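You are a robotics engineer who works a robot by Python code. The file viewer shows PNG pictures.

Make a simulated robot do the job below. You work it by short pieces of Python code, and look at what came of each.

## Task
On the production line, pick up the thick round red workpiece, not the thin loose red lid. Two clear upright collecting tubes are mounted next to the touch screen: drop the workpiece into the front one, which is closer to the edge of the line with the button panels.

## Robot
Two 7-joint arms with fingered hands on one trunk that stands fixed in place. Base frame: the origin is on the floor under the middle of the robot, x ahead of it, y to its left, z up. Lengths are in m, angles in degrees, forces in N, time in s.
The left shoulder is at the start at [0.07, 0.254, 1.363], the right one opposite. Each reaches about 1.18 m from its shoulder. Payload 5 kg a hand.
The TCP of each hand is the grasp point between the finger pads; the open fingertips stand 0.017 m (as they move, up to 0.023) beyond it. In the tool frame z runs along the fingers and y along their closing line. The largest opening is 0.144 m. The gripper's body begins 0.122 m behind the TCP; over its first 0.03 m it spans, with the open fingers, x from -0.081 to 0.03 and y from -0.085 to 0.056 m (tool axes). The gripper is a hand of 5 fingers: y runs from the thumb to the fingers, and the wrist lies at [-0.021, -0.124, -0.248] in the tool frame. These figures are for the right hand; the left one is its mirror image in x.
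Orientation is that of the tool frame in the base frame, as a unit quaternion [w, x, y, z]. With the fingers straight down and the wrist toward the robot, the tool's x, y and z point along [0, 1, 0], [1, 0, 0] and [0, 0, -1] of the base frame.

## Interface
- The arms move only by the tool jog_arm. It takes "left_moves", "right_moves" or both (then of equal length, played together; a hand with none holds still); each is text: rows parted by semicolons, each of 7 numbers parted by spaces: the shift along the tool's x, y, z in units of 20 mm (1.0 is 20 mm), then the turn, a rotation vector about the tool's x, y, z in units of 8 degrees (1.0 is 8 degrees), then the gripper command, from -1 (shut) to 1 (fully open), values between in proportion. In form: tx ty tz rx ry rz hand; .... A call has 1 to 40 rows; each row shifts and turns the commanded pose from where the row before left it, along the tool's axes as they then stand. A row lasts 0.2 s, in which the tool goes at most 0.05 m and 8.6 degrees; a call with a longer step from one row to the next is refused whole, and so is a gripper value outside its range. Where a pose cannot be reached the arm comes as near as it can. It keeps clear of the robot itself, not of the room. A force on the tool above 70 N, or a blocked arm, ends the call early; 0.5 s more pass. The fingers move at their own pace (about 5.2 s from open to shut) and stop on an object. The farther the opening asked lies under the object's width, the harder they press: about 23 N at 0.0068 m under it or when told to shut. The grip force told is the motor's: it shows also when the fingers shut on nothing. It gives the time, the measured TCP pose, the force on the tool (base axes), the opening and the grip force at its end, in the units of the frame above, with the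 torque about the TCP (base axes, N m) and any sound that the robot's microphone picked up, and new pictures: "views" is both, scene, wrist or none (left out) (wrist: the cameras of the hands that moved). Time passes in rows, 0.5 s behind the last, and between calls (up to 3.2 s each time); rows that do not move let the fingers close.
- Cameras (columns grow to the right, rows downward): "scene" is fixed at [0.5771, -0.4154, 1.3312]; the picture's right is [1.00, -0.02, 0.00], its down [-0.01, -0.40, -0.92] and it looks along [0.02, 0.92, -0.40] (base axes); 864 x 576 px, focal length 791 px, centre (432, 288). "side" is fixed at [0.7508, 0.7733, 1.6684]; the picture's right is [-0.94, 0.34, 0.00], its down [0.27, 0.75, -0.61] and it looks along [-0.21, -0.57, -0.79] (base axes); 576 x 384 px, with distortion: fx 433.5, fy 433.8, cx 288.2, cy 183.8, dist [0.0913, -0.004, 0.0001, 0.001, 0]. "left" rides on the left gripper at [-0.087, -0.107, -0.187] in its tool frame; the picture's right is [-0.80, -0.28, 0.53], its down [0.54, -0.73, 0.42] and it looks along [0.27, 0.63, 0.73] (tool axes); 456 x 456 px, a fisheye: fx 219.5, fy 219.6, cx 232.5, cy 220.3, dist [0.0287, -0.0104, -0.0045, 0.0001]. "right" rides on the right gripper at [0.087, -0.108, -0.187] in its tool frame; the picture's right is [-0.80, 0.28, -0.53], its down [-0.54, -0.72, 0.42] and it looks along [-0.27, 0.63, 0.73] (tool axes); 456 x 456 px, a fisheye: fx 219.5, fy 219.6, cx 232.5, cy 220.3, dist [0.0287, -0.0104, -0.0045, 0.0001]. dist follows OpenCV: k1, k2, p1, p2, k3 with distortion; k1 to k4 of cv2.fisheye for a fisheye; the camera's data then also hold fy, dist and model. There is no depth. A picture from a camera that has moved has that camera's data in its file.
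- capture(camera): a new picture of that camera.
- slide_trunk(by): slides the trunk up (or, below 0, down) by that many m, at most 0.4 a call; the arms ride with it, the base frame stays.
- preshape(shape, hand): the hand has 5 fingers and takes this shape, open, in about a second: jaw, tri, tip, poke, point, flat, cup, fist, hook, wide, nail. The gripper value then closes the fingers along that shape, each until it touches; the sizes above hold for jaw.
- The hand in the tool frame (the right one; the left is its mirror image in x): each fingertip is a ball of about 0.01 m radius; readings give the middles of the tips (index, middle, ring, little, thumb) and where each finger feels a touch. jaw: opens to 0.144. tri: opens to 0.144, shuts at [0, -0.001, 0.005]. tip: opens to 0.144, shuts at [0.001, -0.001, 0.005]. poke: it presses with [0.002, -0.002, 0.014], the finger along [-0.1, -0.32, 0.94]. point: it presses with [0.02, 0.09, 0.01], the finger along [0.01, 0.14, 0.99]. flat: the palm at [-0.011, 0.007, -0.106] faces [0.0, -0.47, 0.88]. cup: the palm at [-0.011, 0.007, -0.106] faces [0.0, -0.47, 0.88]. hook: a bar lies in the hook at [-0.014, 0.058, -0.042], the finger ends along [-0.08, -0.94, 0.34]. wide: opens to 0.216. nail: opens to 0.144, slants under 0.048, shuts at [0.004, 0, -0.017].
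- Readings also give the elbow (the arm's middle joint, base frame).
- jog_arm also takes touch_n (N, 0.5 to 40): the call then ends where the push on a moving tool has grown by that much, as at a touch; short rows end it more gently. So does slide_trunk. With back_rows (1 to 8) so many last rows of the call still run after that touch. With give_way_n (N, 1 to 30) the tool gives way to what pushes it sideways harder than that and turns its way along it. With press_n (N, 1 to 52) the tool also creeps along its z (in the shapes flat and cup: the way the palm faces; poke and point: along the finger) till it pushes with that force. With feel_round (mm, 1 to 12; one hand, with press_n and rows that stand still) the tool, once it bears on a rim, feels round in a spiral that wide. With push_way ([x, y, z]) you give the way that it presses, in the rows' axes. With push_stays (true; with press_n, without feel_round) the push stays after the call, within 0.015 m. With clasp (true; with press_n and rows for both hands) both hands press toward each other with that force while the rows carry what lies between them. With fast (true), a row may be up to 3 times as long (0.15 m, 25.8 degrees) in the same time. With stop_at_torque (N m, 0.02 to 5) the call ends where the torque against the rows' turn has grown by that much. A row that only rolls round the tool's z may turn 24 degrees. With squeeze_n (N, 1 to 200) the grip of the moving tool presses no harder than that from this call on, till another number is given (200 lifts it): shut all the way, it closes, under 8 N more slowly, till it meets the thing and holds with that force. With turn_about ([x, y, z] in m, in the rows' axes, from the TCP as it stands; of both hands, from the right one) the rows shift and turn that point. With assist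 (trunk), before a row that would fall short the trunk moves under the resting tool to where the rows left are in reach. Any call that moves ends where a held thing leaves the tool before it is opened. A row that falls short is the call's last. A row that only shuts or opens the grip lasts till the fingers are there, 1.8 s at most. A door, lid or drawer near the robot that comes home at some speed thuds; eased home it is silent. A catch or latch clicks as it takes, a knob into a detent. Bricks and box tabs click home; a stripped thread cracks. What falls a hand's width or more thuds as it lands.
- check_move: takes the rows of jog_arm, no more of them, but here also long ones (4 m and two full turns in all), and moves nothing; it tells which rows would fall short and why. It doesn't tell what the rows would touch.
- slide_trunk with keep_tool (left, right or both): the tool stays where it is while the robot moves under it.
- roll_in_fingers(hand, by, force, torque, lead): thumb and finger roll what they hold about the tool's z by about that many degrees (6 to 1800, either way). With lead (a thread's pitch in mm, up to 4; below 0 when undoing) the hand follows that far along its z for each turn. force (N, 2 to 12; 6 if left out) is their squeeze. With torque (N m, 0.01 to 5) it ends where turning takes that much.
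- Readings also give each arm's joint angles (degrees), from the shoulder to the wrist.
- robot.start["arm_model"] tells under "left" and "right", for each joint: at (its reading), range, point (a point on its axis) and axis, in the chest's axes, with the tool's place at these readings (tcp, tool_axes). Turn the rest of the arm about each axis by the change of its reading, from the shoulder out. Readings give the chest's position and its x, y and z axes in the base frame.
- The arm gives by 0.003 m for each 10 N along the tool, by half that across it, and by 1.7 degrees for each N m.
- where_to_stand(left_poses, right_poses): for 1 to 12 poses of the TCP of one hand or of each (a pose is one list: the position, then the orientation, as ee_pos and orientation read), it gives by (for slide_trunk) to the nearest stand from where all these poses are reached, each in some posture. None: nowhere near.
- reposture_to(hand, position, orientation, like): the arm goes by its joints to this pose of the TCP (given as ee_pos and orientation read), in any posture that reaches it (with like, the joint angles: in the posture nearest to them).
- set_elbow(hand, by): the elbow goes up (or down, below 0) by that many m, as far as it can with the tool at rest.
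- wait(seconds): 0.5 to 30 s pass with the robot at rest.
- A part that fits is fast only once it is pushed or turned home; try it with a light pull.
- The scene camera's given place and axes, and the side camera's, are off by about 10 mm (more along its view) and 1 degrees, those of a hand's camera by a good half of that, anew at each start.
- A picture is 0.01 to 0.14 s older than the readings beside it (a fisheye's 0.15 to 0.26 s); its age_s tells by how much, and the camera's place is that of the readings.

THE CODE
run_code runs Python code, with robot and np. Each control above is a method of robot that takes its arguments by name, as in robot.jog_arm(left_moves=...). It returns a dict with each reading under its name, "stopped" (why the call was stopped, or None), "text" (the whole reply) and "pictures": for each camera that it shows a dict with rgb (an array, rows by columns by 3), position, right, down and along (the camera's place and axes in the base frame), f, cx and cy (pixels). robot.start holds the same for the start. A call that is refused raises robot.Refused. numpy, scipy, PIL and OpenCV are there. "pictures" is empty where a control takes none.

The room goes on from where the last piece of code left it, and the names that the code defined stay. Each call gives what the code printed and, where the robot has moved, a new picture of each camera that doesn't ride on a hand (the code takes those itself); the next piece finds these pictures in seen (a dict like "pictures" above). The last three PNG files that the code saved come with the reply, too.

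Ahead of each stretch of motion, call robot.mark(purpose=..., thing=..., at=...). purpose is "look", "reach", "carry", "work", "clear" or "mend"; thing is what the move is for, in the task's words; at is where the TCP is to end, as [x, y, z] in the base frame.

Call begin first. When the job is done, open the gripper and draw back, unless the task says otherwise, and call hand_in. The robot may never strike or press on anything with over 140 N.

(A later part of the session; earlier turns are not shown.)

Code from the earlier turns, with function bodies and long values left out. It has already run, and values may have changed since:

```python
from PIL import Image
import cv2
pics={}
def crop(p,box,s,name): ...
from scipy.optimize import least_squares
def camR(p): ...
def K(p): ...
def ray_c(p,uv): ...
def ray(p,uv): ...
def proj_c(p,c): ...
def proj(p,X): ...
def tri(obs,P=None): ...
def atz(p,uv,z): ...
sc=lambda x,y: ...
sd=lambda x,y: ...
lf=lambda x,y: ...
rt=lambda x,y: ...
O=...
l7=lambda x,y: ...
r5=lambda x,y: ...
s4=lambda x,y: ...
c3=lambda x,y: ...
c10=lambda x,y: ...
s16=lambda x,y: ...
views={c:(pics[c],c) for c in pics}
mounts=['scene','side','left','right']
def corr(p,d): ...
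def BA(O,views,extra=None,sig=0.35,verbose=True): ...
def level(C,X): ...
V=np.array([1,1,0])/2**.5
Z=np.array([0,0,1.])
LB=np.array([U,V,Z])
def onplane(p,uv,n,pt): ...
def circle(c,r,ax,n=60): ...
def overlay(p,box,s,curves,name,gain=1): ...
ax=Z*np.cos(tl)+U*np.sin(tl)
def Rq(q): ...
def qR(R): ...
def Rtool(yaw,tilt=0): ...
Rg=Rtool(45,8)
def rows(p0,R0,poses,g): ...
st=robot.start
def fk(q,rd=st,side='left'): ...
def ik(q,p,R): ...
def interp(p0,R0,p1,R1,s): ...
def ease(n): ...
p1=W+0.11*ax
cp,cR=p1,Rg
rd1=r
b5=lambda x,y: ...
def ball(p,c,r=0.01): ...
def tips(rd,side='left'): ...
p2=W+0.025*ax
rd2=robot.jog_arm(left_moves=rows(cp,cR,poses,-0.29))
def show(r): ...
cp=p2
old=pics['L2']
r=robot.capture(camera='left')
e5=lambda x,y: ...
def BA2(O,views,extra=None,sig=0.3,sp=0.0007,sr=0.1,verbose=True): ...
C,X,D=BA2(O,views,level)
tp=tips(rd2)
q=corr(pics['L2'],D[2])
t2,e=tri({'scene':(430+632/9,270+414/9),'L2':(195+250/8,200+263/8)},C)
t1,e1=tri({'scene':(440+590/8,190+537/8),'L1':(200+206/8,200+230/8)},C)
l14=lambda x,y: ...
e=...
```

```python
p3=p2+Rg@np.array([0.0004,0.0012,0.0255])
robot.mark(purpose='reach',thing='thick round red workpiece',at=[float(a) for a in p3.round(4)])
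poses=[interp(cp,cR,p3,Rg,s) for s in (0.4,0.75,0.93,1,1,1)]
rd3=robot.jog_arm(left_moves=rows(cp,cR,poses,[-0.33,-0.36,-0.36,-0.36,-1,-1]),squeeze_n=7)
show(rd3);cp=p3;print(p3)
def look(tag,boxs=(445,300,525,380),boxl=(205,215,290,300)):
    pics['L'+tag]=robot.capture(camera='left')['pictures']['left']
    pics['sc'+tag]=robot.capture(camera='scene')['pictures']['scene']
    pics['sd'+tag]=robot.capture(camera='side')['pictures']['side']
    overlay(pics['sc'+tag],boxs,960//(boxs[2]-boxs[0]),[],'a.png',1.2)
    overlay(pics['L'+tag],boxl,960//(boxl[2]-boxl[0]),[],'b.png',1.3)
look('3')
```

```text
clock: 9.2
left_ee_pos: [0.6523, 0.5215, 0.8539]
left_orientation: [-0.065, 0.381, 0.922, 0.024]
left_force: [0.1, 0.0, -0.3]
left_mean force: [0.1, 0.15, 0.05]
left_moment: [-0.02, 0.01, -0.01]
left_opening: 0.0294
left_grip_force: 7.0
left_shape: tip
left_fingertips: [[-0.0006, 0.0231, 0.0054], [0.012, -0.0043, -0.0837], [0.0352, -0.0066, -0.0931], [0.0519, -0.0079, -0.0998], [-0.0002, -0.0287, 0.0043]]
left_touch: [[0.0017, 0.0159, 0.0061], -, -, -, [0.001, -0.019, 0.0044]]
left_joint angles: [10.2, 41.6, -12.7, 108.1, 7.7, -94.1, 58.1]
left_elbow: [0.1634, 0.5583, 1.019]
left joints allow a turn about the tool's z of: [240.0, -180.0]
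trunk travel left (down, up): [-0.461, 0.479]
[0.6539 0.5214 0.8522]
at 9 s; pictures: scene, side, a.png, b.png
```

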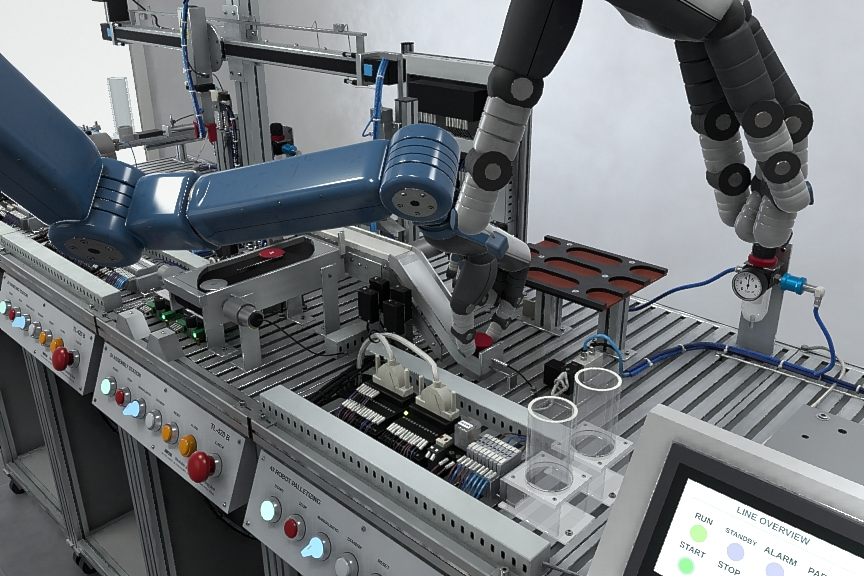

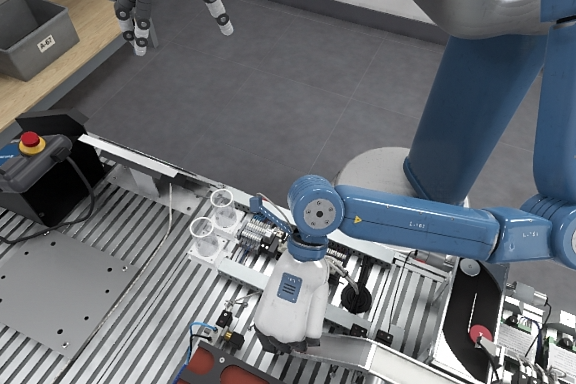

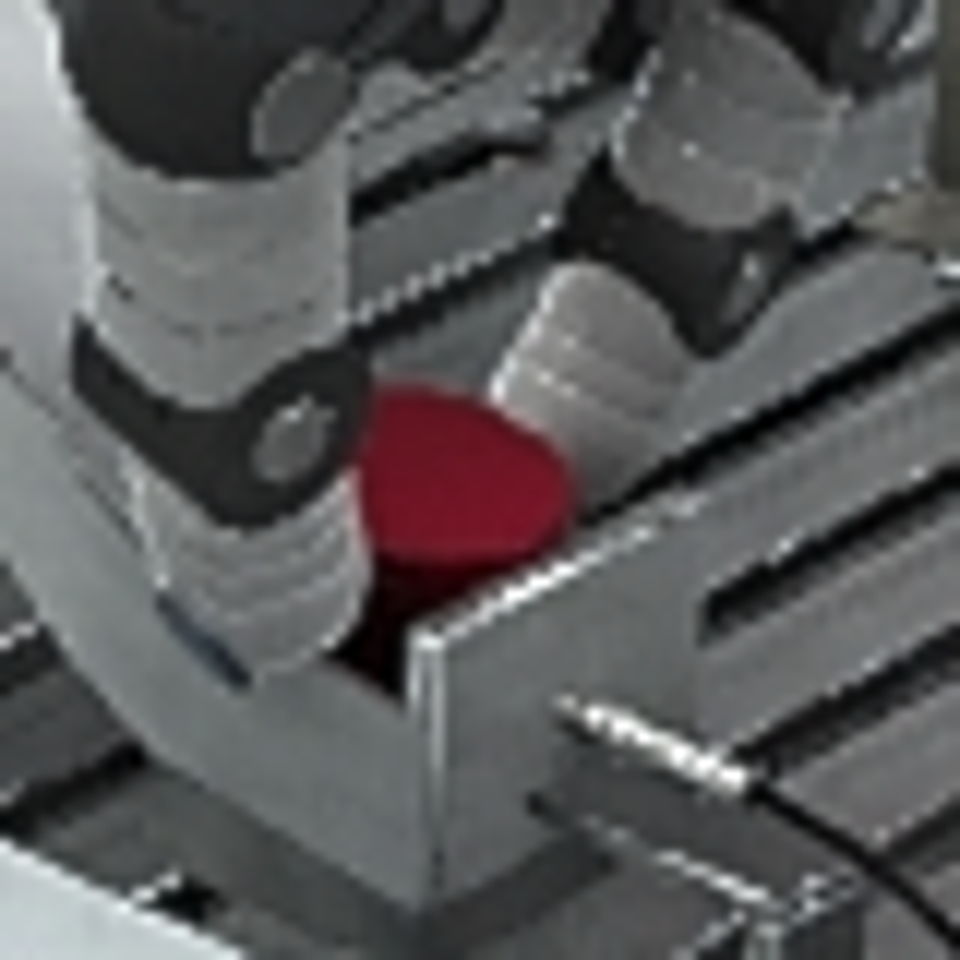

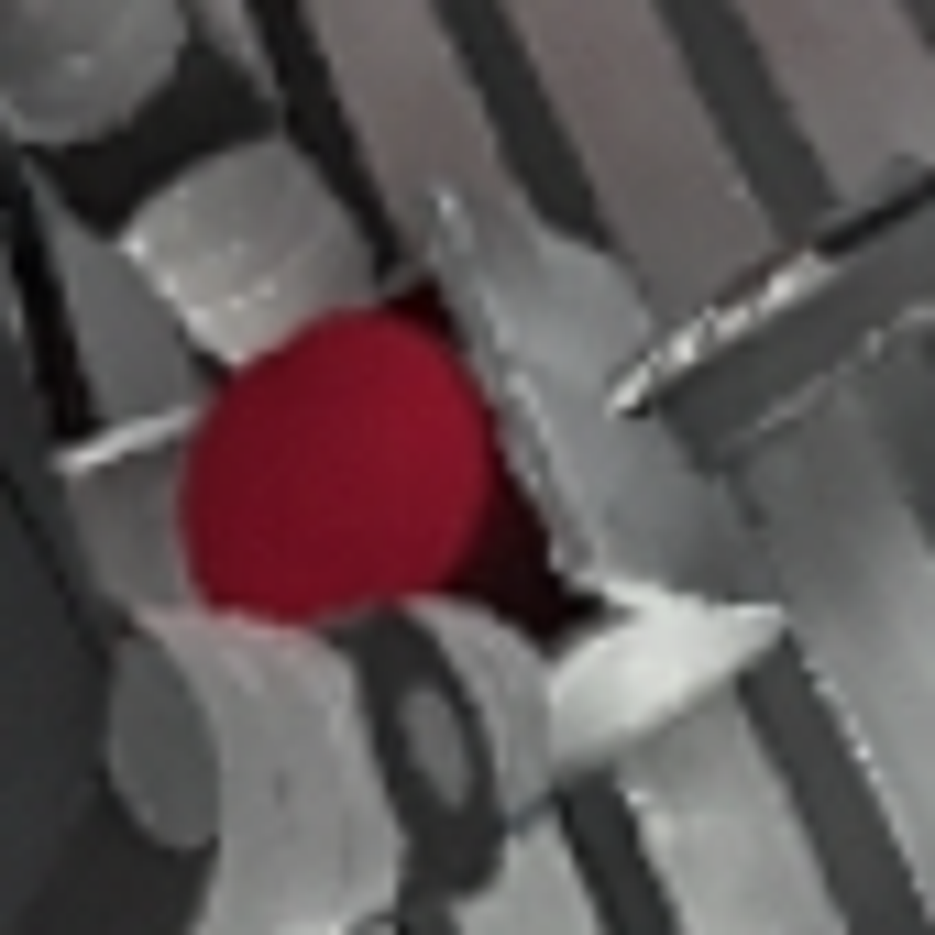

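```python
T=X['front'].copy()
p4=np.array([0.7012,0.2324,T[2]+0.045]);R4=Rtool(0)
a=p3+[0,0,0.035]
B=[a,a+[0,0,0.12],p4+[-0.012,0.075,0.045],p4]
bz=lambda t:(1-t)**3*B[0]+3*t*(1-t)**2*B[1]+3*t*t*(1-t)*B[2]+t**3*B[3]
ts=np.linspace(0,1,400);P=np.array([bz(t) for t in ts]);L=np.r_[0,np.cumsum(np.linalg.norm(np.diff(P,axis=0),axis=1))]
w=np.array([22,27,31,34,35,35,35,35,33,29,24,18,11,5.]);fr=np.cumsum(w)/w.sum()
poses=[(p3+[0,0,h],Rg) for h in (0.006,0.018,0.035)]+[(bz(np.interp(f*L[-1],L,ts)),interp(a,Rg,p4,R4,f)[1]) for f in fr]
print(np.array([p for p,_ in poses]))
mv=rows(cp,cR,poses,-1)
ck=robot.check_move(left_moves=mv);print(ck['text'])
if ck['text'].startswith('every row'):
    robot.mark(purpose='carry',thing='thick round red workpiece, to the front collecting tube',at=[float(v) for v in p4.round(4)])
    rd4=robot.jog_arm(left_moves=mv);show(rd4);cp,cR=p4,R4
```

```text
[[0.6539 0.5214 0.8582]
 [0.6539 0.5214 0.8702]
 [0.6539 0.5214 0.8872]
 [0.6543 0.5191 0.9077]
 [0.6558 0.5098 0.9311]
 [0.6588 0.4915 0.9533]
 [0.6631 0.4656 0.9712]
 [0.668  0.4356 0.9836]
 [0.6732 0.4042 0.9915]
 [0.6784 0.3721 0.9956]
 [0.6838 0.3397 0.9965]
 [0.6887 0.3092 0.9944]
 [0.6931 0.2827 0.9901]
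 [0.6966 0.2612 0.9844]
 [0.6991 0.2456 0.9785]
 [0.7006 0.2364 0.974 ]
 [0.7012 0.2324 0.9717]]
every row is in reach
left fingertips at the last pose, as now bent (base frame): [[0.722, 0.231, 0.968], [0.695, 0.243, 1.057], [0.692, 0.266, 1.067], [0.691, 0.283, 1.074], [0.671, 0.231, 0.97]]
clock: 13.2
left_ee_pos: [0.7, 0.2315, 0.9739]
left_orientation: [0.001, 0.708, 0.706, 0.0]
left_force: [0.7, -1.4, -1.0]
left_moment: [0.02, 0.01, 0.01]
left_opening: 0.0294
left_grip_force: 7.2
left_shape: tip
left_fingertips: [[-0.0006, 0.0231, 0.0054], [0.012, -0.0043, -0.0837], [0.0358, -0.0062, -0.093], [0.0519, -0.0079, -0.0998], [-0.0002, -0.0287, 0.0043]]
left_touch: [[0.0006, 0.0158, 0.0062], -, -, -, [0.0005, -0.0191, 0.0051]]
left_joint angles: [26.2, 32.8, -25.8, 119.2, 23.4, -92.7, 35.7]
left_elbow: [0.2739, 0.4965, 1.0153]
left joints allow a turn about the tool's z of: [220.0, -40.0]
trunk travel left (down, up): [-0.461, 0.479]
at 13 s; pictures: scene, side
```

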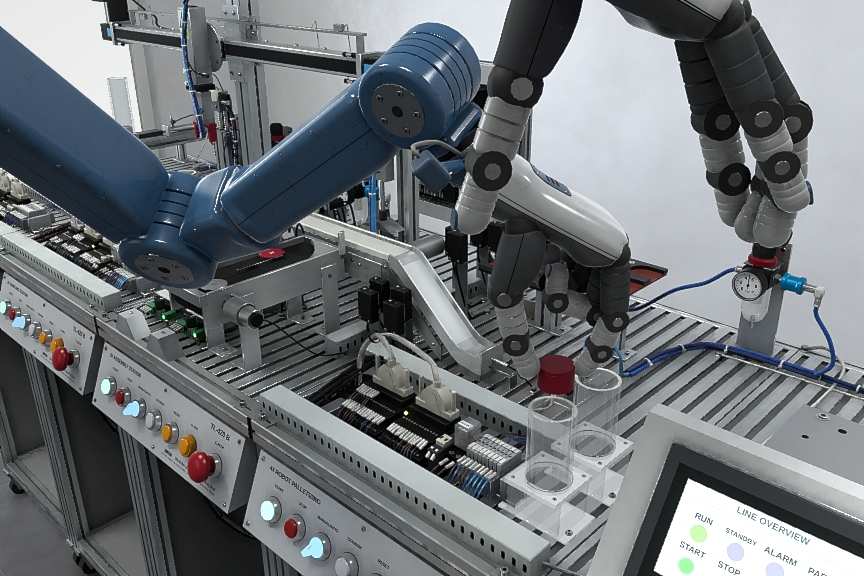

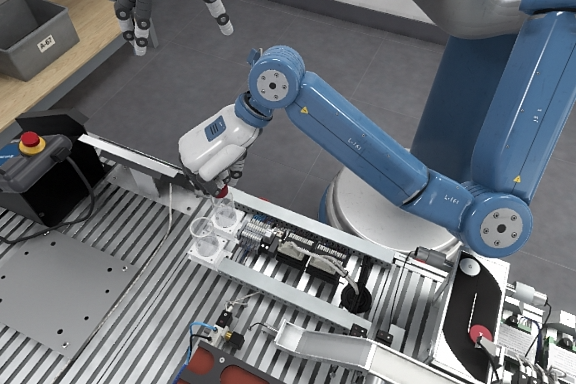

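```python
look('4',(505,335,601,435),(200,210,320,330))
crop(pics['L4'],(0,0,456,456),2,'c.png')
```

```text
at 13 s; pictures: a.png, b.png, c.png
```

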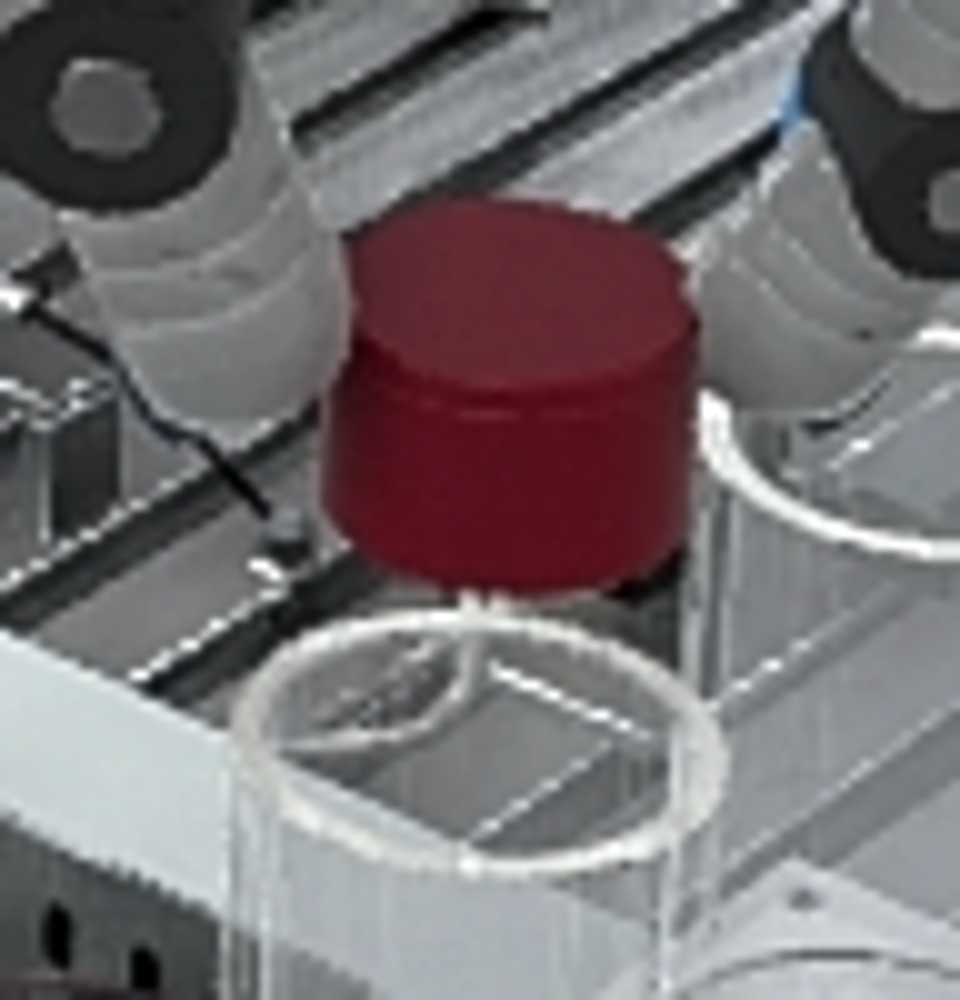

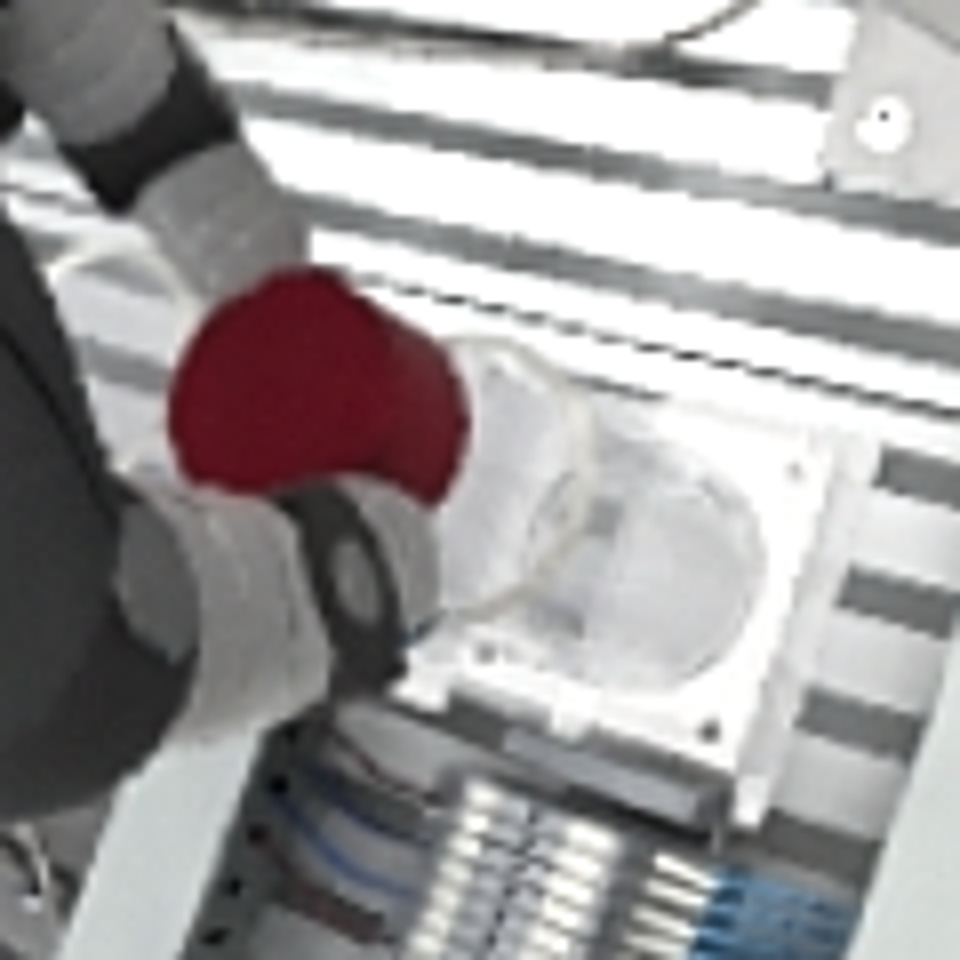

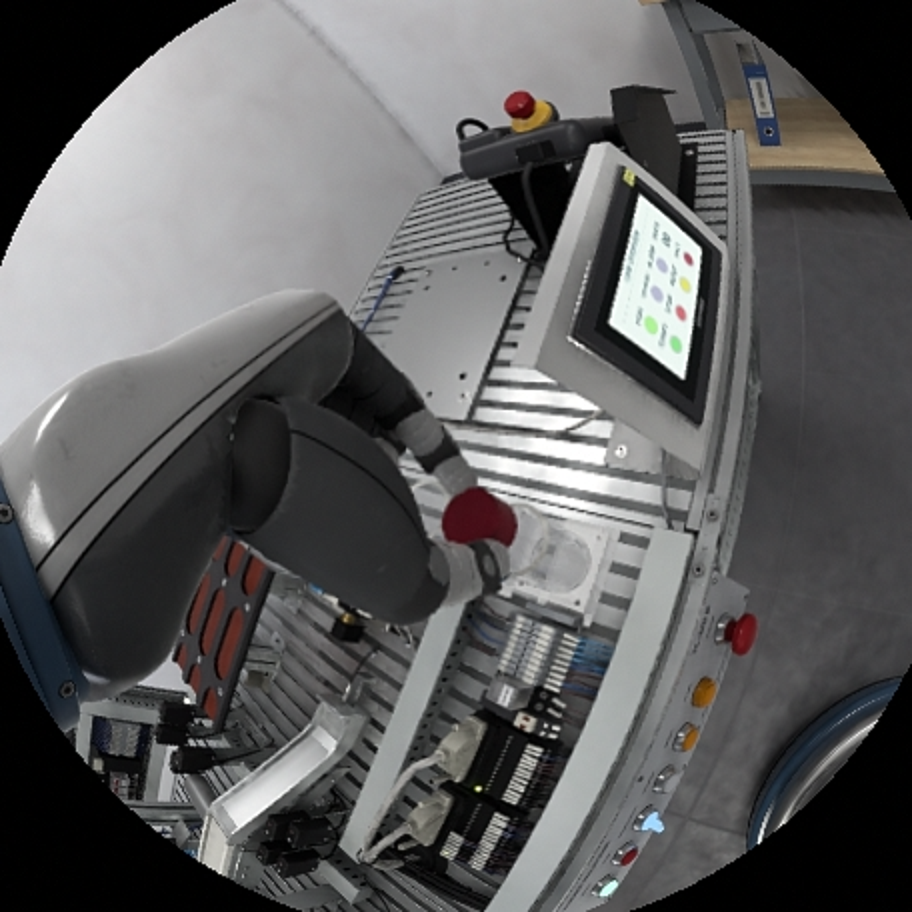

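```python
q=corr(pics['L4'],D[2])
overlay(q,(190,40,370,210),6,[(X[n][None],(0,255,0)) for n in X],'a.png')
overlay(q,(70,260,370,456),4,[(X[n][None],(0,255,0)) for n in X],'b.png')
overlay(pics['sd4'],(195,170,250,230),16,[],'c.png',1.2)
def elbow_disc(qq,rd,dE=0):
    pts=fk(qq,rd)[2]; n=np.cross(pts[3]-pts[2],pts[5]-pts[4]);n/=np.linalg.norm(n);n*=-np.sign(n[2])
    return circle(pts[3]+dE+0.052*n,0.059,n,72)
q4=np.array(rd4['left_joint angles']);dE=np.array(rd4['left_elbow'])-fk(q4,rd4)[2][3];dP=np.array(rd4['left_ee_pos'])-fk(q4)[0]
bc,e=tri({'scene':(60+432/3,120+526/3),'side':(458.5,252),'left':(435,339)},C);print('corner',bc,e)
def clear(P):
    d=(P-bc)@LB.T  # belt box: u in [-.085,0], v>=0, z<=0
    o=np.c_[np.maximum(0,np.maximum(d[:,0],-0.085-d[:,0])),np.maximum(0,-d[:,1]),np.maximum(0,d[:,2])]
    return np.linalg.norm(o,axis=1).min()
for dz in (0,-0.015,-0.032,0.05,0.1):
    qq=ik(q4,p4-dP+[0,0,dz+.002],R4);P=elbow_disc(qq,rd4,dE);print(dz,P[P[:,2].argmin()],clear(P))
```

```text
corner [0.3047 0.5012 0.9281] [0.0014, 0.0052, 0.0051]
0 [0.2729 0.4933 0.9374] 0.02200658379077421
-0.015 [0.2691 0.4924 0.9333] 0.024602280173704614
-0.032 [0.2594 0.4925 0.9288] 0.028946706184366056
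0.05 [0.299  0.4915 0.9531] 0.027075749747119602
0.1 [0.3272 0.4868 0.972 ] 0.04877660191297216
at 13 s; pictures: a.png, b.png, c.png
```

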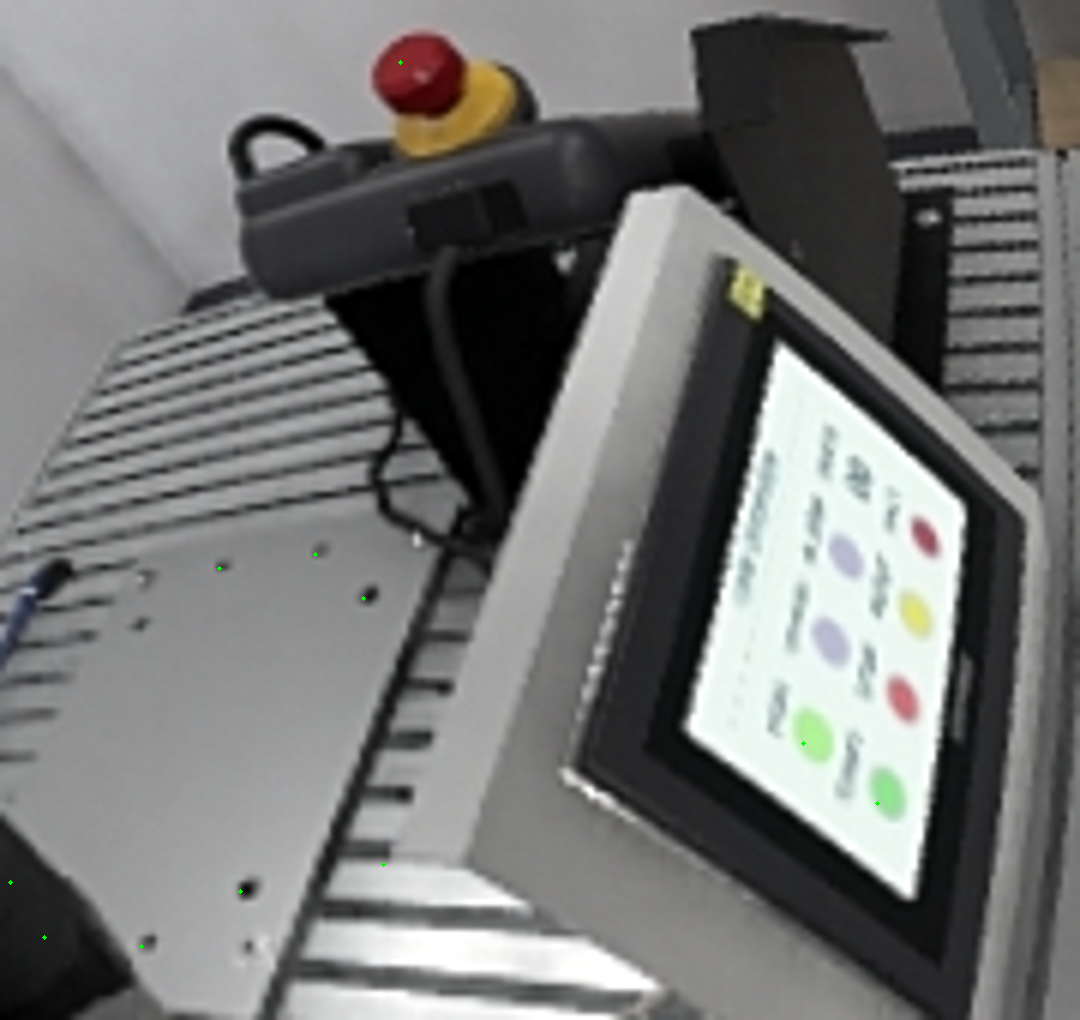

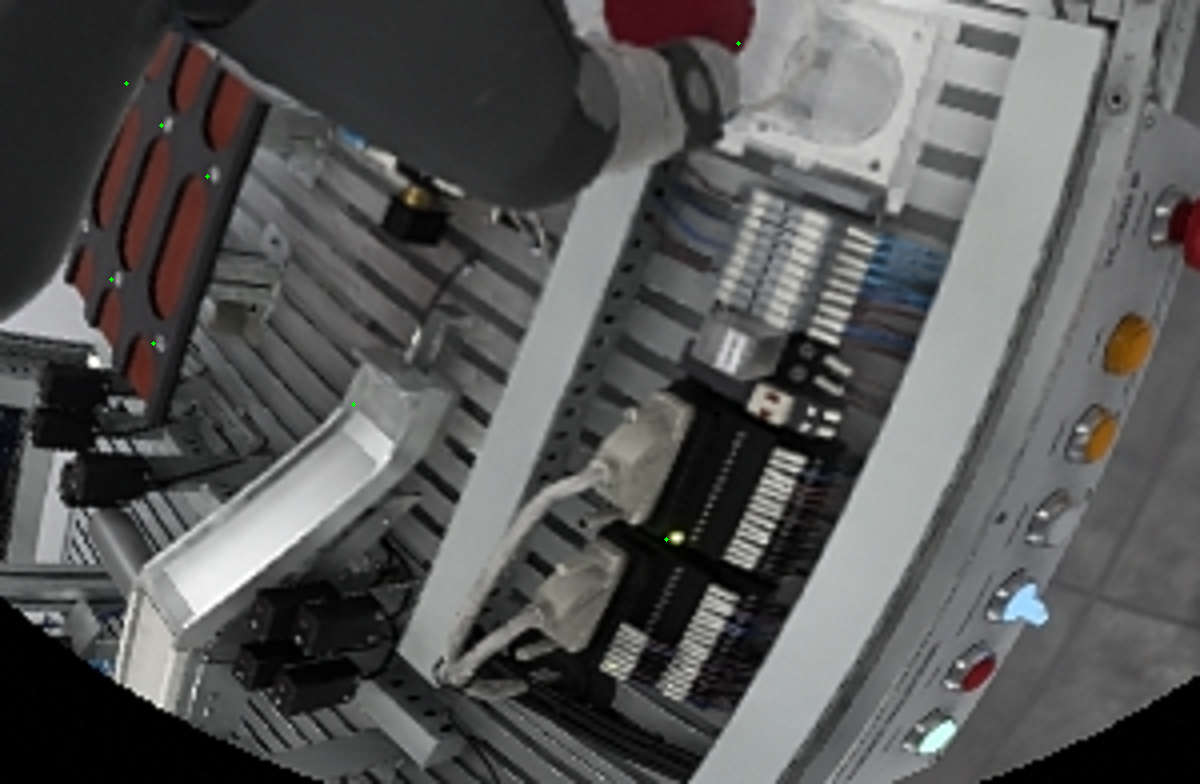

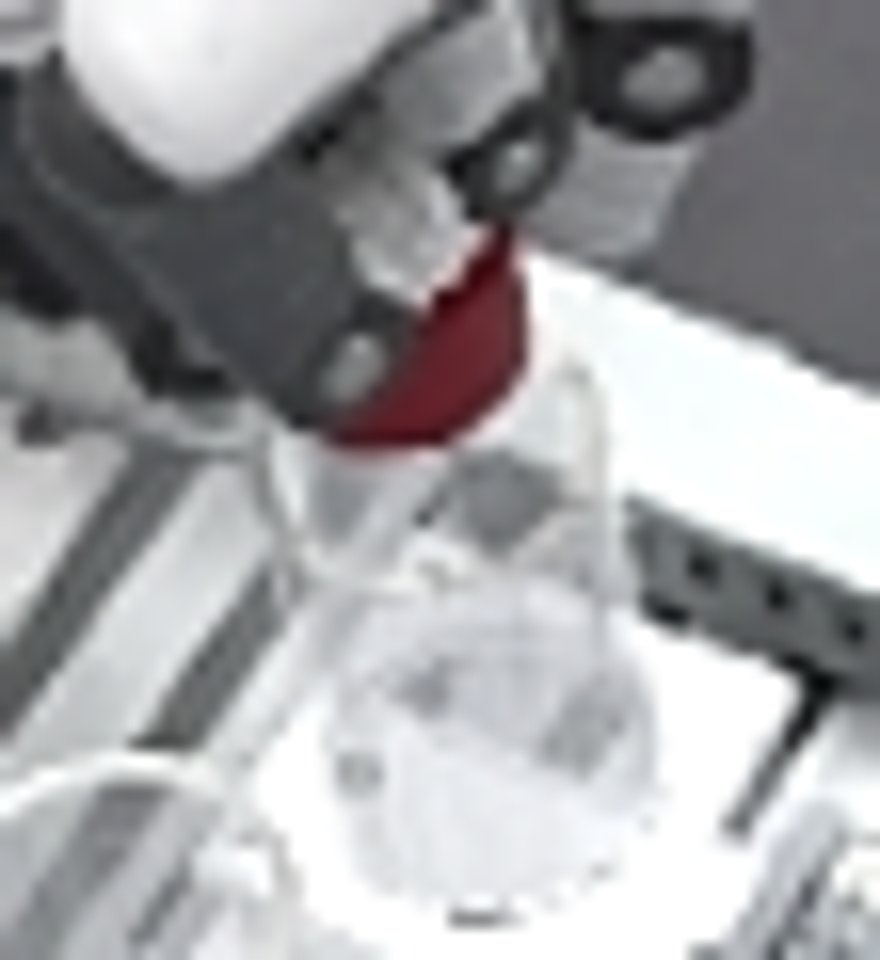

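```python
views['L4']=(pics['L4'],'left')
a6=lambda x,y:(190+x/6,40+y/6); b4=lambda x,y:(70+x/4,260+y/4); l8=lambda x,y:(200+x/8,210+y/8); s10=lambda x,y:(505+x/10,335+y/10); d16=lambda x,y:(195+x/16,170+y/16)
for n,uv in {'h3':a6(148,942),'h4':a6(247,888),'h5':a6(369,595),'h6':a6(320,550),'h7':a6(223,566),'run':a6(813,736),'start':a6(888,794),'ps_fr':b4(214,175),'ps_mr':b4(168,125),'ps_fl':b4(160,345),'ps_ml':b4(118,279),'led':b4(677,538)}.items(): O[n]['L4']=uv
C,X,D=BA2(O,views,level,verbose=False)
T=X['front']
rim=np.array([atz(C['L4'],l8(*u),T[2]) for u in [(460,343),(510,348),(555,378),(583,430),(586,480),(570,530),(540,572),(500,603),(450,620)]])
s=least_squares(lambda x:np.linalg.norm(rim[:,:2]-x[:2],axis=1)-x[2],[*T[:2],.022]);print('rim from L4',s.x)
def red_edge(p,box):
    im=np.array(Image.fromarray(p['rgb']).crop(box).resize(((box[2]-box[0])*8,(box[3]-box[1])*8),Image.BICUBIC)).astype(float)
    m=(im[...,0]-(im[...,1]+im[...,2])/2>32).astype(np.uint8)
    c=max(cv2.findContours(m,cv2.RETR_EXTERNAL,cv2.CHAIN_APPROX_NONE)[0],key=len)[::12,0]
    return (c+.5)/8+box[:2]
Es=red_edge(pics['sc4'],(525,345,590,405));El=red_edge(pics['L4'],(210,235,270,285));Ed=red_edge(pics['sd4'],(205,175,240,205))
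Es=Es[(Es[:,1]<358.5)|(Es[:,1]>373)]
El=np.array([e for e in El if (e[0]>239 and e[1]<265) or (e[0]>256) or (e[0]<224 and 251<e[1]<268)])
Ed=np.array([e for e in Ed if (e[0]>226.5 and e[1]>187) or (e[1]>196.5 and e[0]>217) or (e[0]>223 and e[1]>193)])
def cyl(x):
    a=np.array([x[3],x[4],1.]);a/=np.linalg.norm(a)
    return np.r_[circle(x[:3],x[5],a,90),circle(x[:3]+a*(x[6]-.003),x[5],a,90),circle(x[:3]+a*x[6],x[5]-0.0008,a,90)]
from scipy.spatial import ConvexHull
def f(x):
    r=[]
    for v,E_ in (('scene',Es),('L4',El),('side',Ed)):
        h=ConvexHull(proj(C[v],cyl(x))).equations; r.append((E_@h[:,:2].T+h[:,2]).max(1))
    return np.concatenate(r)
s=least_squares(f,[T[0],T[1],T[2]+.022,0,0,.0175,.023],x_scale=[.001]*3+[.03,.03,.001,.001],loss='soft_l1',f_scale=.4,diff_step=None);cy=s.x
print(cy,np.std(s.fun),'bottom-T mm',(cy[:3]-T)*1000,'tilt',np.degrees(cy[3:5]))
cv=[(cyl(cy)[::3],(0,255,0)),(circle(T,0.0202,Z),(0,0,255)),(circle(T,0.0233,Z),(0,0,255))]
for v,k,box,sc_,nm in (('scene','sc4',(505,335,601,435),10,'a.png'),('L4','L4',(210,230,290,300),12,'b.png'),('side','sd4',(200,175,245,220),20,'c.png')):
    q=dict(C[v]);q['rgb']=pics[k]['rgb'];overlay(q,box,sc_,cv,nm)
```

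```text
scene [-3.  -1.8  2.4] [-0.07 -0.37  0.05]
side [ 3.3 -5.7 -0.3] [-0.49  0.02 -0.14]
left [-1.5  5.   1.7] [-1.06 -0.24  0.47]
right [4.1 0.8 3.7] [-0.26  0.61  0.16]
left [-0.1 -0.1 -0.2] [ 0.01  0.01 -0.04]
L1 [ 0.6 -0.6  0.6] [ 0.04  0.02 -0.13]
L2 [-0.   0.9 -0.2] [-0.06  0.04  0.04]
L4 [-0.5  0.1 -0.1] [-0.03 -0.08  0.16]
wp [0.653  0.5209 0.8523] [1.3 1.2 2.9] {'scene': [-0.1, 0.2], 'side': [-0.2, -0.2], 'left': [-0.4, -0.1], 'L1': [-0.2, -0.1], 'L2': [0.0, 0.1]}
front [0.6991 0.2318 0.9259] [1.4 1.5 2.8] {'scene': [-0.1, 0.0], 'side': [0.2, 0.2], 'left': [0.1, -0.0], 'right': [0.4, -0.2]}
cost 31.236974697862966
rim from L4 [0.6993 0.232  0.0217]
[0.7008 0.2339 0.9497 0.0239 0.0192 0.0154 0.0248] 0.45256141096613783 bottom-T mm [ 1.6576  2.1356 23.766 ] tilt [1.367  1.0985]
at 13 s; pictures: a.png, b.png, c.png
```

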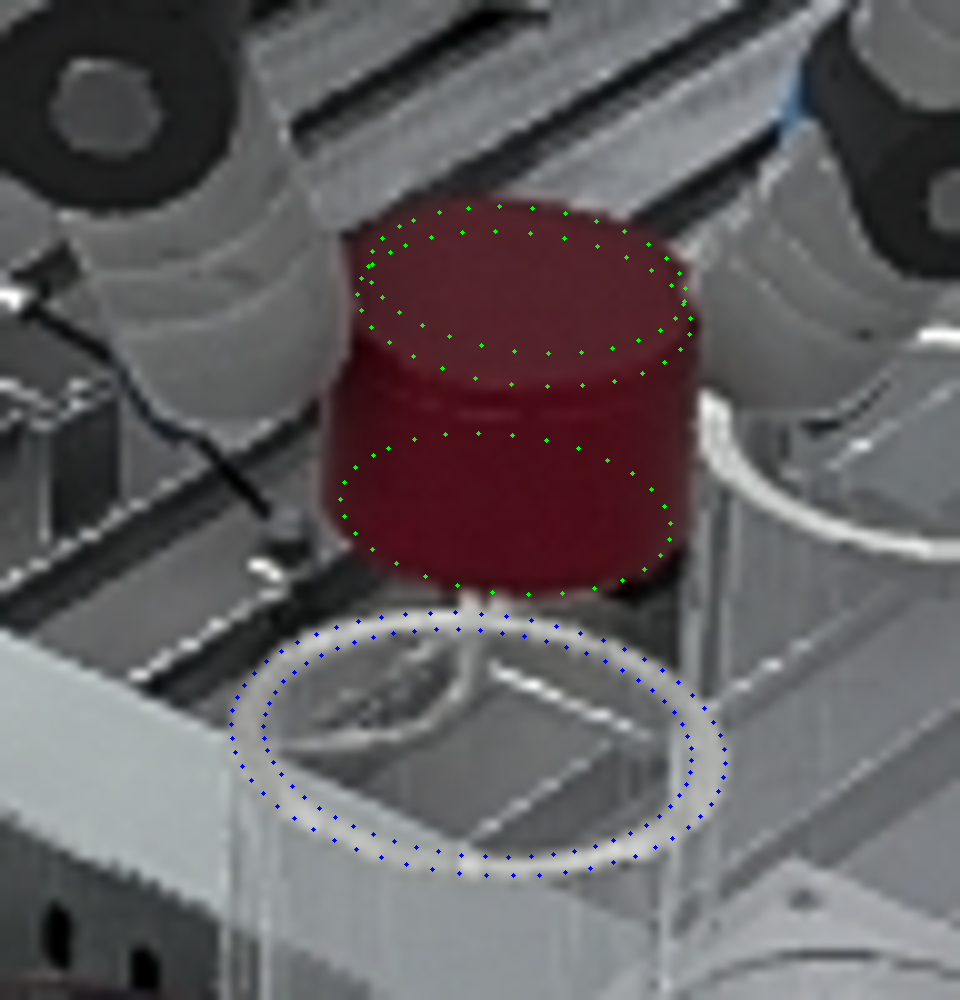

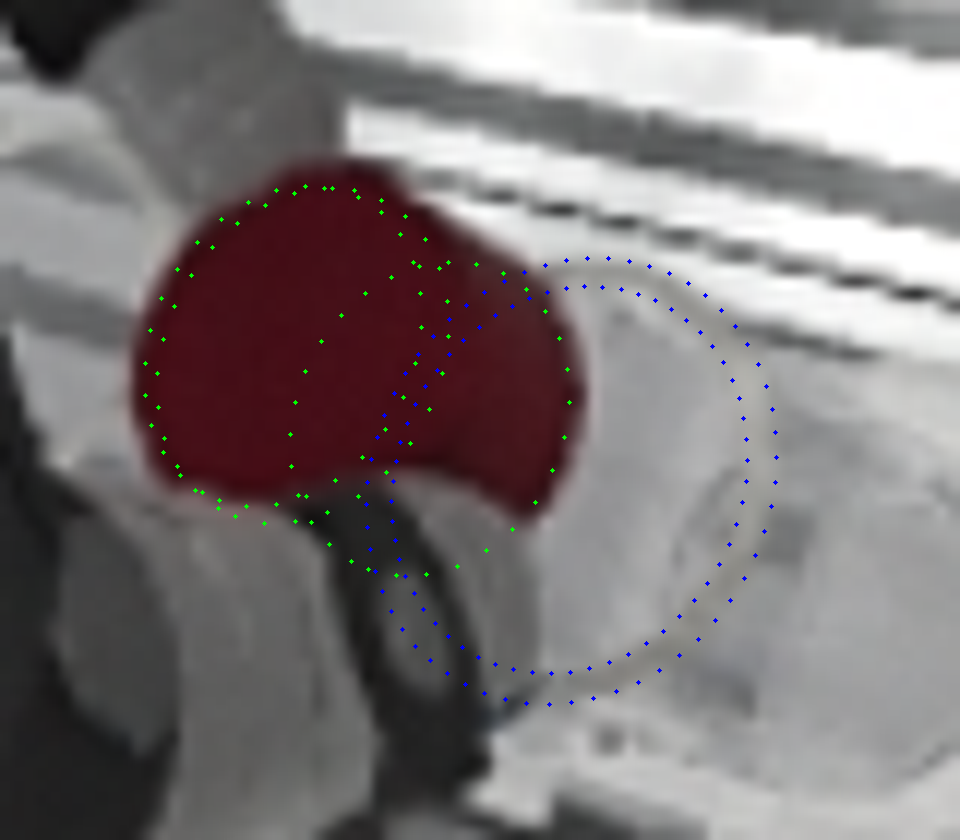

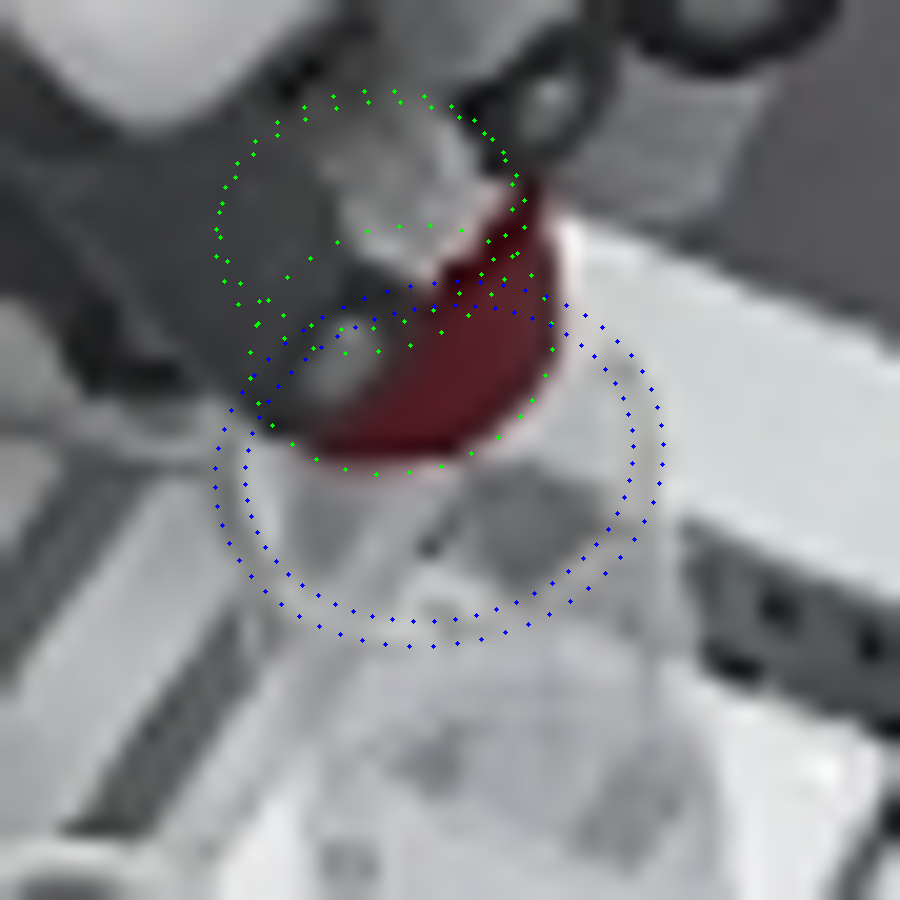

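```python
Es=np.array([s10(*u) for u in [(400,207),(480,197),(560,203),(630,222),(675,252),(700,360),(697,440),(692,510),(665,556),(600,585),(520,595),(440,586),(370,560),(328,515),(323,460),(329,400)]])
El=np.array([(210+u[0]/12,230+u[1]/12) for u in [(150,300),(133,360),(134,420),(152,470),(345,158),(395,173),(450,212),(510,252),(558,305),(585,380),(578,450),(545,510)]])
Ed=np.array([(200+u[0]/20,175+u[1]/20) for u in [(550,210),(562,280),(560,345),(530,405),(470,452),(400,468),(335,464)]])
s=least_squares(f,[T[0],T[1],T[2]+.022,0,0,.0175,.023],x_scale=[.001]*3+[.03,.03,.001,.001],loss='soft_l1',f_scale=.4);cy=s.x
print(cy,np.std(s.fun),'bottom-T mm',(cy[:3]-T)*1000,'tilt',np.degrees(cy[3:5]));print(s.fun.round(1))
```

```text
[ 0.7007  0.2336  0.9516 -0.0132 -0.0194  0.0173  0.0233] 0.25694898865858906 bottom-T mm [ 1.5802  1.8008 25.6177] tilt [-0.7559 -1.1134]
[ 0.3 -0.2 -0.3 -0.1 -0.2 -0.2  0.1  0.  -0.1 -0.2 -0.   0.2  0.4  0.1 -0.  -0.4 -0.1  0.1  0.4  0.5  0.8  0.4 -0.  -0.1 -0.4 -0.   0.2 -0.1 -0.1 -0.  -0.3
 -0.2 -0.  -0.1 -0.1]
at 13 s; pictures: none, as the robot has not moved
```

```python
d=np.array([-0.0015,-0.0017,0])
p5=p4+d+[0,0,-0.033]
robot.mark(purpose='carry',thing='thick round red workpiece, into the front collecting tube',at=[float(v) for v in p5.round(4)])
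poses=[(p4+d*k+[0,0,-h],R4) for k,h in ((.4,.005),(.8,.010),(1,.015),(1,.020),(1,.025),(1,.030),(1,.033))]
rd5=robot.jog_arm(left_moves=rows(cp,cR,poses,-1),touch_n=3);show(rd5);print(rd5['stopped'],p5);cp=p5
look('5',(505,355,601,455),(200,210,320,330))
```

```text
clock: 15.0
left_ee_pos: [0.6975, 0.2304, 0.9421]
left_orientation: [0.0, 0.708, 0.707, 0.0]
left_force: [0.8, -0.3, -0.5]
left_moment: [0.01, 0.01, -0.02]
left_opening: 0.0296
left_grip_force: 6.9
left_shape: tip
left_fingertips: [[0.0004, 0.024, 0.0058], [0.012, -0.0043, -0.0837], [0.0358, -0.0062, -0.093], [0.0519, -0.0079, -0.0998], [-0.0009, -0.0274, 0.0041]]
left_touch: [[0.0019, 0.0166, 0.0056], -, -, -, [0.0008, -0.0192, 0.0052]]
left_joint angles: [23.6, 32.8, -26.6, 117.8, 21.4, -89.1, 35.8]
left_elbow: [0.2614, 0.4927, 1.0069]
left joints allow a turn about the tool's z of: [220.0, -70.0]
trunk travel left (down, up): [-0.461, 0.479]
None [0.6997 0.2307 0.9387]
at 15 s; pictures: scene, side, a.png, b.png
```

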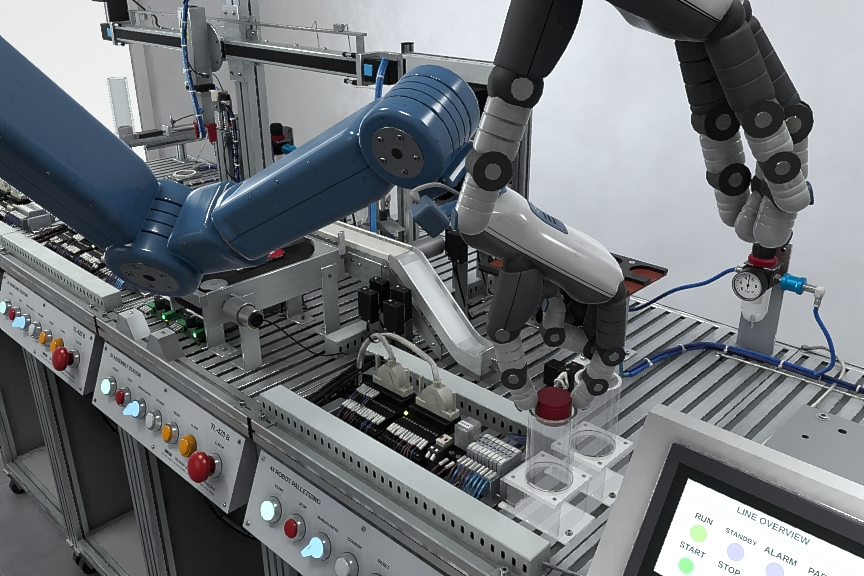

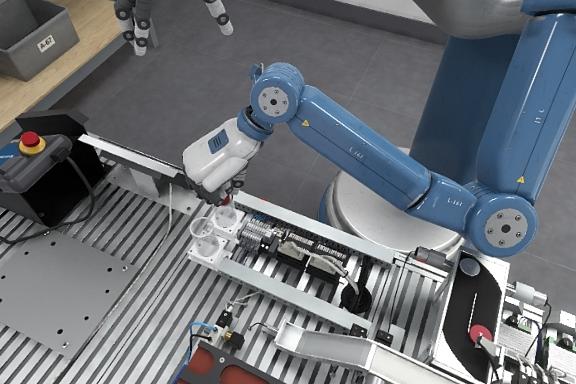

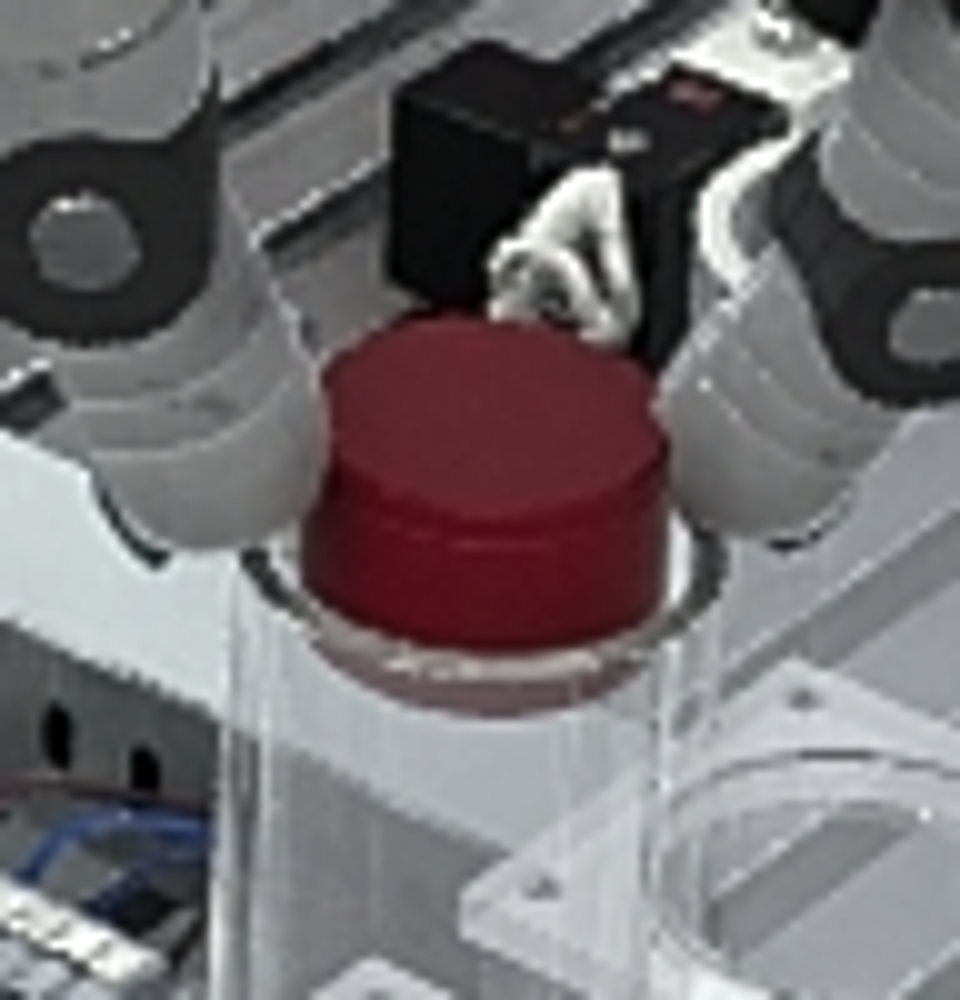

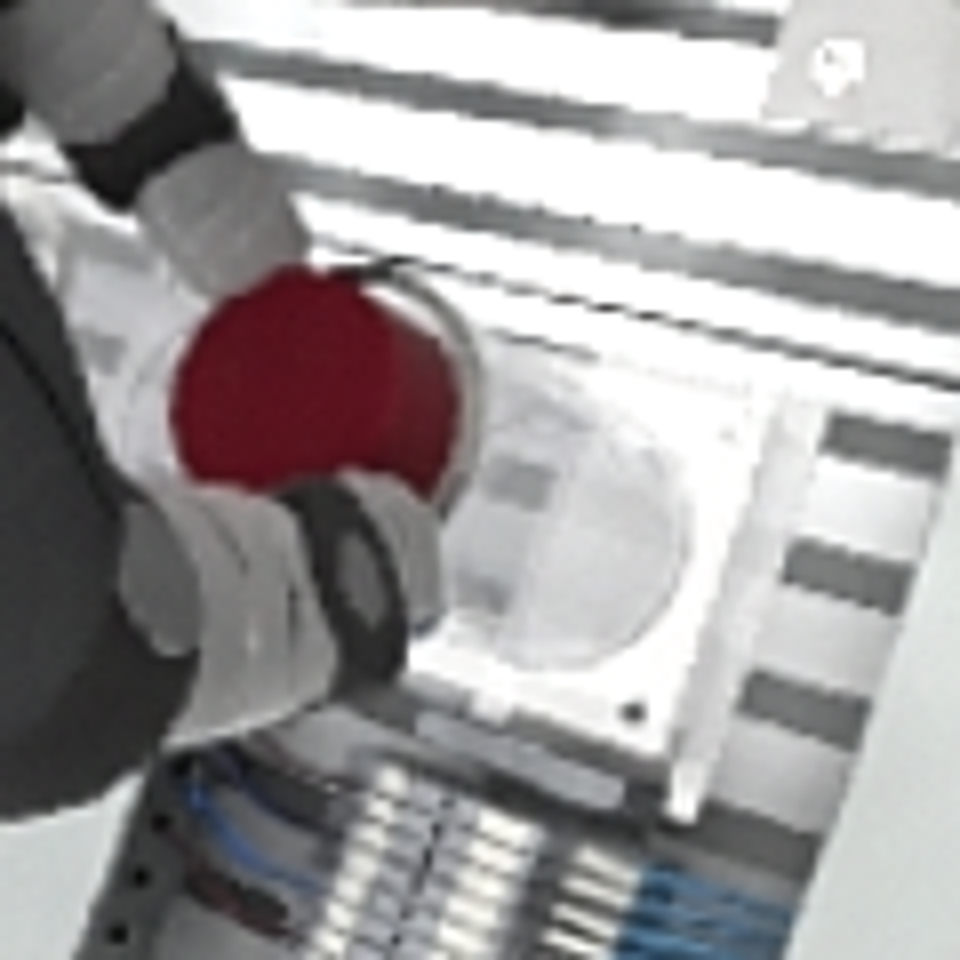

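```python
q5=np.array(rd5['left_joint angles']);dE=np.array(rd5['left_elbow'])-fk(q5,rd5)[2][3];pf=fk(q5)[0];Rf=fk(q5)[1]
offs=np.array([[0,0,.01],[-.006,.002,.032],[-.018,.010,.060],[-.034,.026,.088],[-.050,.046,.112],[-.062,.064,.130],[-.070,.076,.140],[-.072,.080,.143]])
qq=q5;cl=[]
for o_ in offs:
    qq=ik(qq,pf+o_,Rf);cl.append(clear(elbow_disc(qq,rd5,dE)))
print(np.round(cl,3),qq.round(0))
poses=[(p5,R4)]+[(p5+o_,R4) for o_ in offs]
mv=rows(cp,cR,poses,[-0.3,-0.3,0,1,1,1,1,1,1])
ck=robot.check_move(left_moves=mv);print(ck['text'])
if min(cl)>0.018 and ck['text'].startswith('every row'):
    robot.mark(purpose='clear',thing='thick round red workpiece in the front collecting tube',at=[float(v) for v in (p5+offs[-1]).round(4)])
    rd6=robot.jog_arm(left_moves=mv);show(rd6);print(rd6['stopped']);cp=p5+offs[-1]
    look('6',(485,380,645,550),(200,150,400,350))
    crop(pics['sd6'],(175,175,265,275),10,'c.png')
```

```text
[0.028 0.023 0.022 0.027 0.036 0.045 0.05  0.052] [  25.   42.  -12.  132.   38. -103.   35.]
every row is in reach
left fingertips at the last pose, as now bent (base frame): [[0.649, 0.309, 1.078], [0.621, 0.321, 1.167], [0.619, 0.345, 1.177], [0.617, 0.361, 1.184], [0.597, 0.308, 1.08]]
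clock: 18.5
left_ee_pos: [0.6238, 0.3096, 1.086]
left_orientation: [0.001, 0.708, 0.707, 0.0]
left_force: [-0.6, 0.6, 0.5]
left_moment: [-0.03, 0.0, -0.02]
left_opening: 0.1386
left_grip_force: 0.2
left_shape: tip
left_fingertips: [[-0.0001, 0.0808, 0.0036], [0.0118, -0.005, -0.0658], [0.0349, -0.0091, -0.0789], [0.0514, -0.0122, -0.0877], [0.0004, -0.0832, 0.0033]]
left_joint angles: [25.5, 42.1, -12.4, 132.2, 38.0, -103.5, 35.8]
left_elbow: [0.2506, 0.5596, 1.0601]
left joints allow a turn about the tool's z of: [230.0, -100.0]
trunk travel left (down, up): [-0.461, 0.479]
heard: thud
None
at 18 s; pictures: scene, side, a.png, b.png, c.png
```

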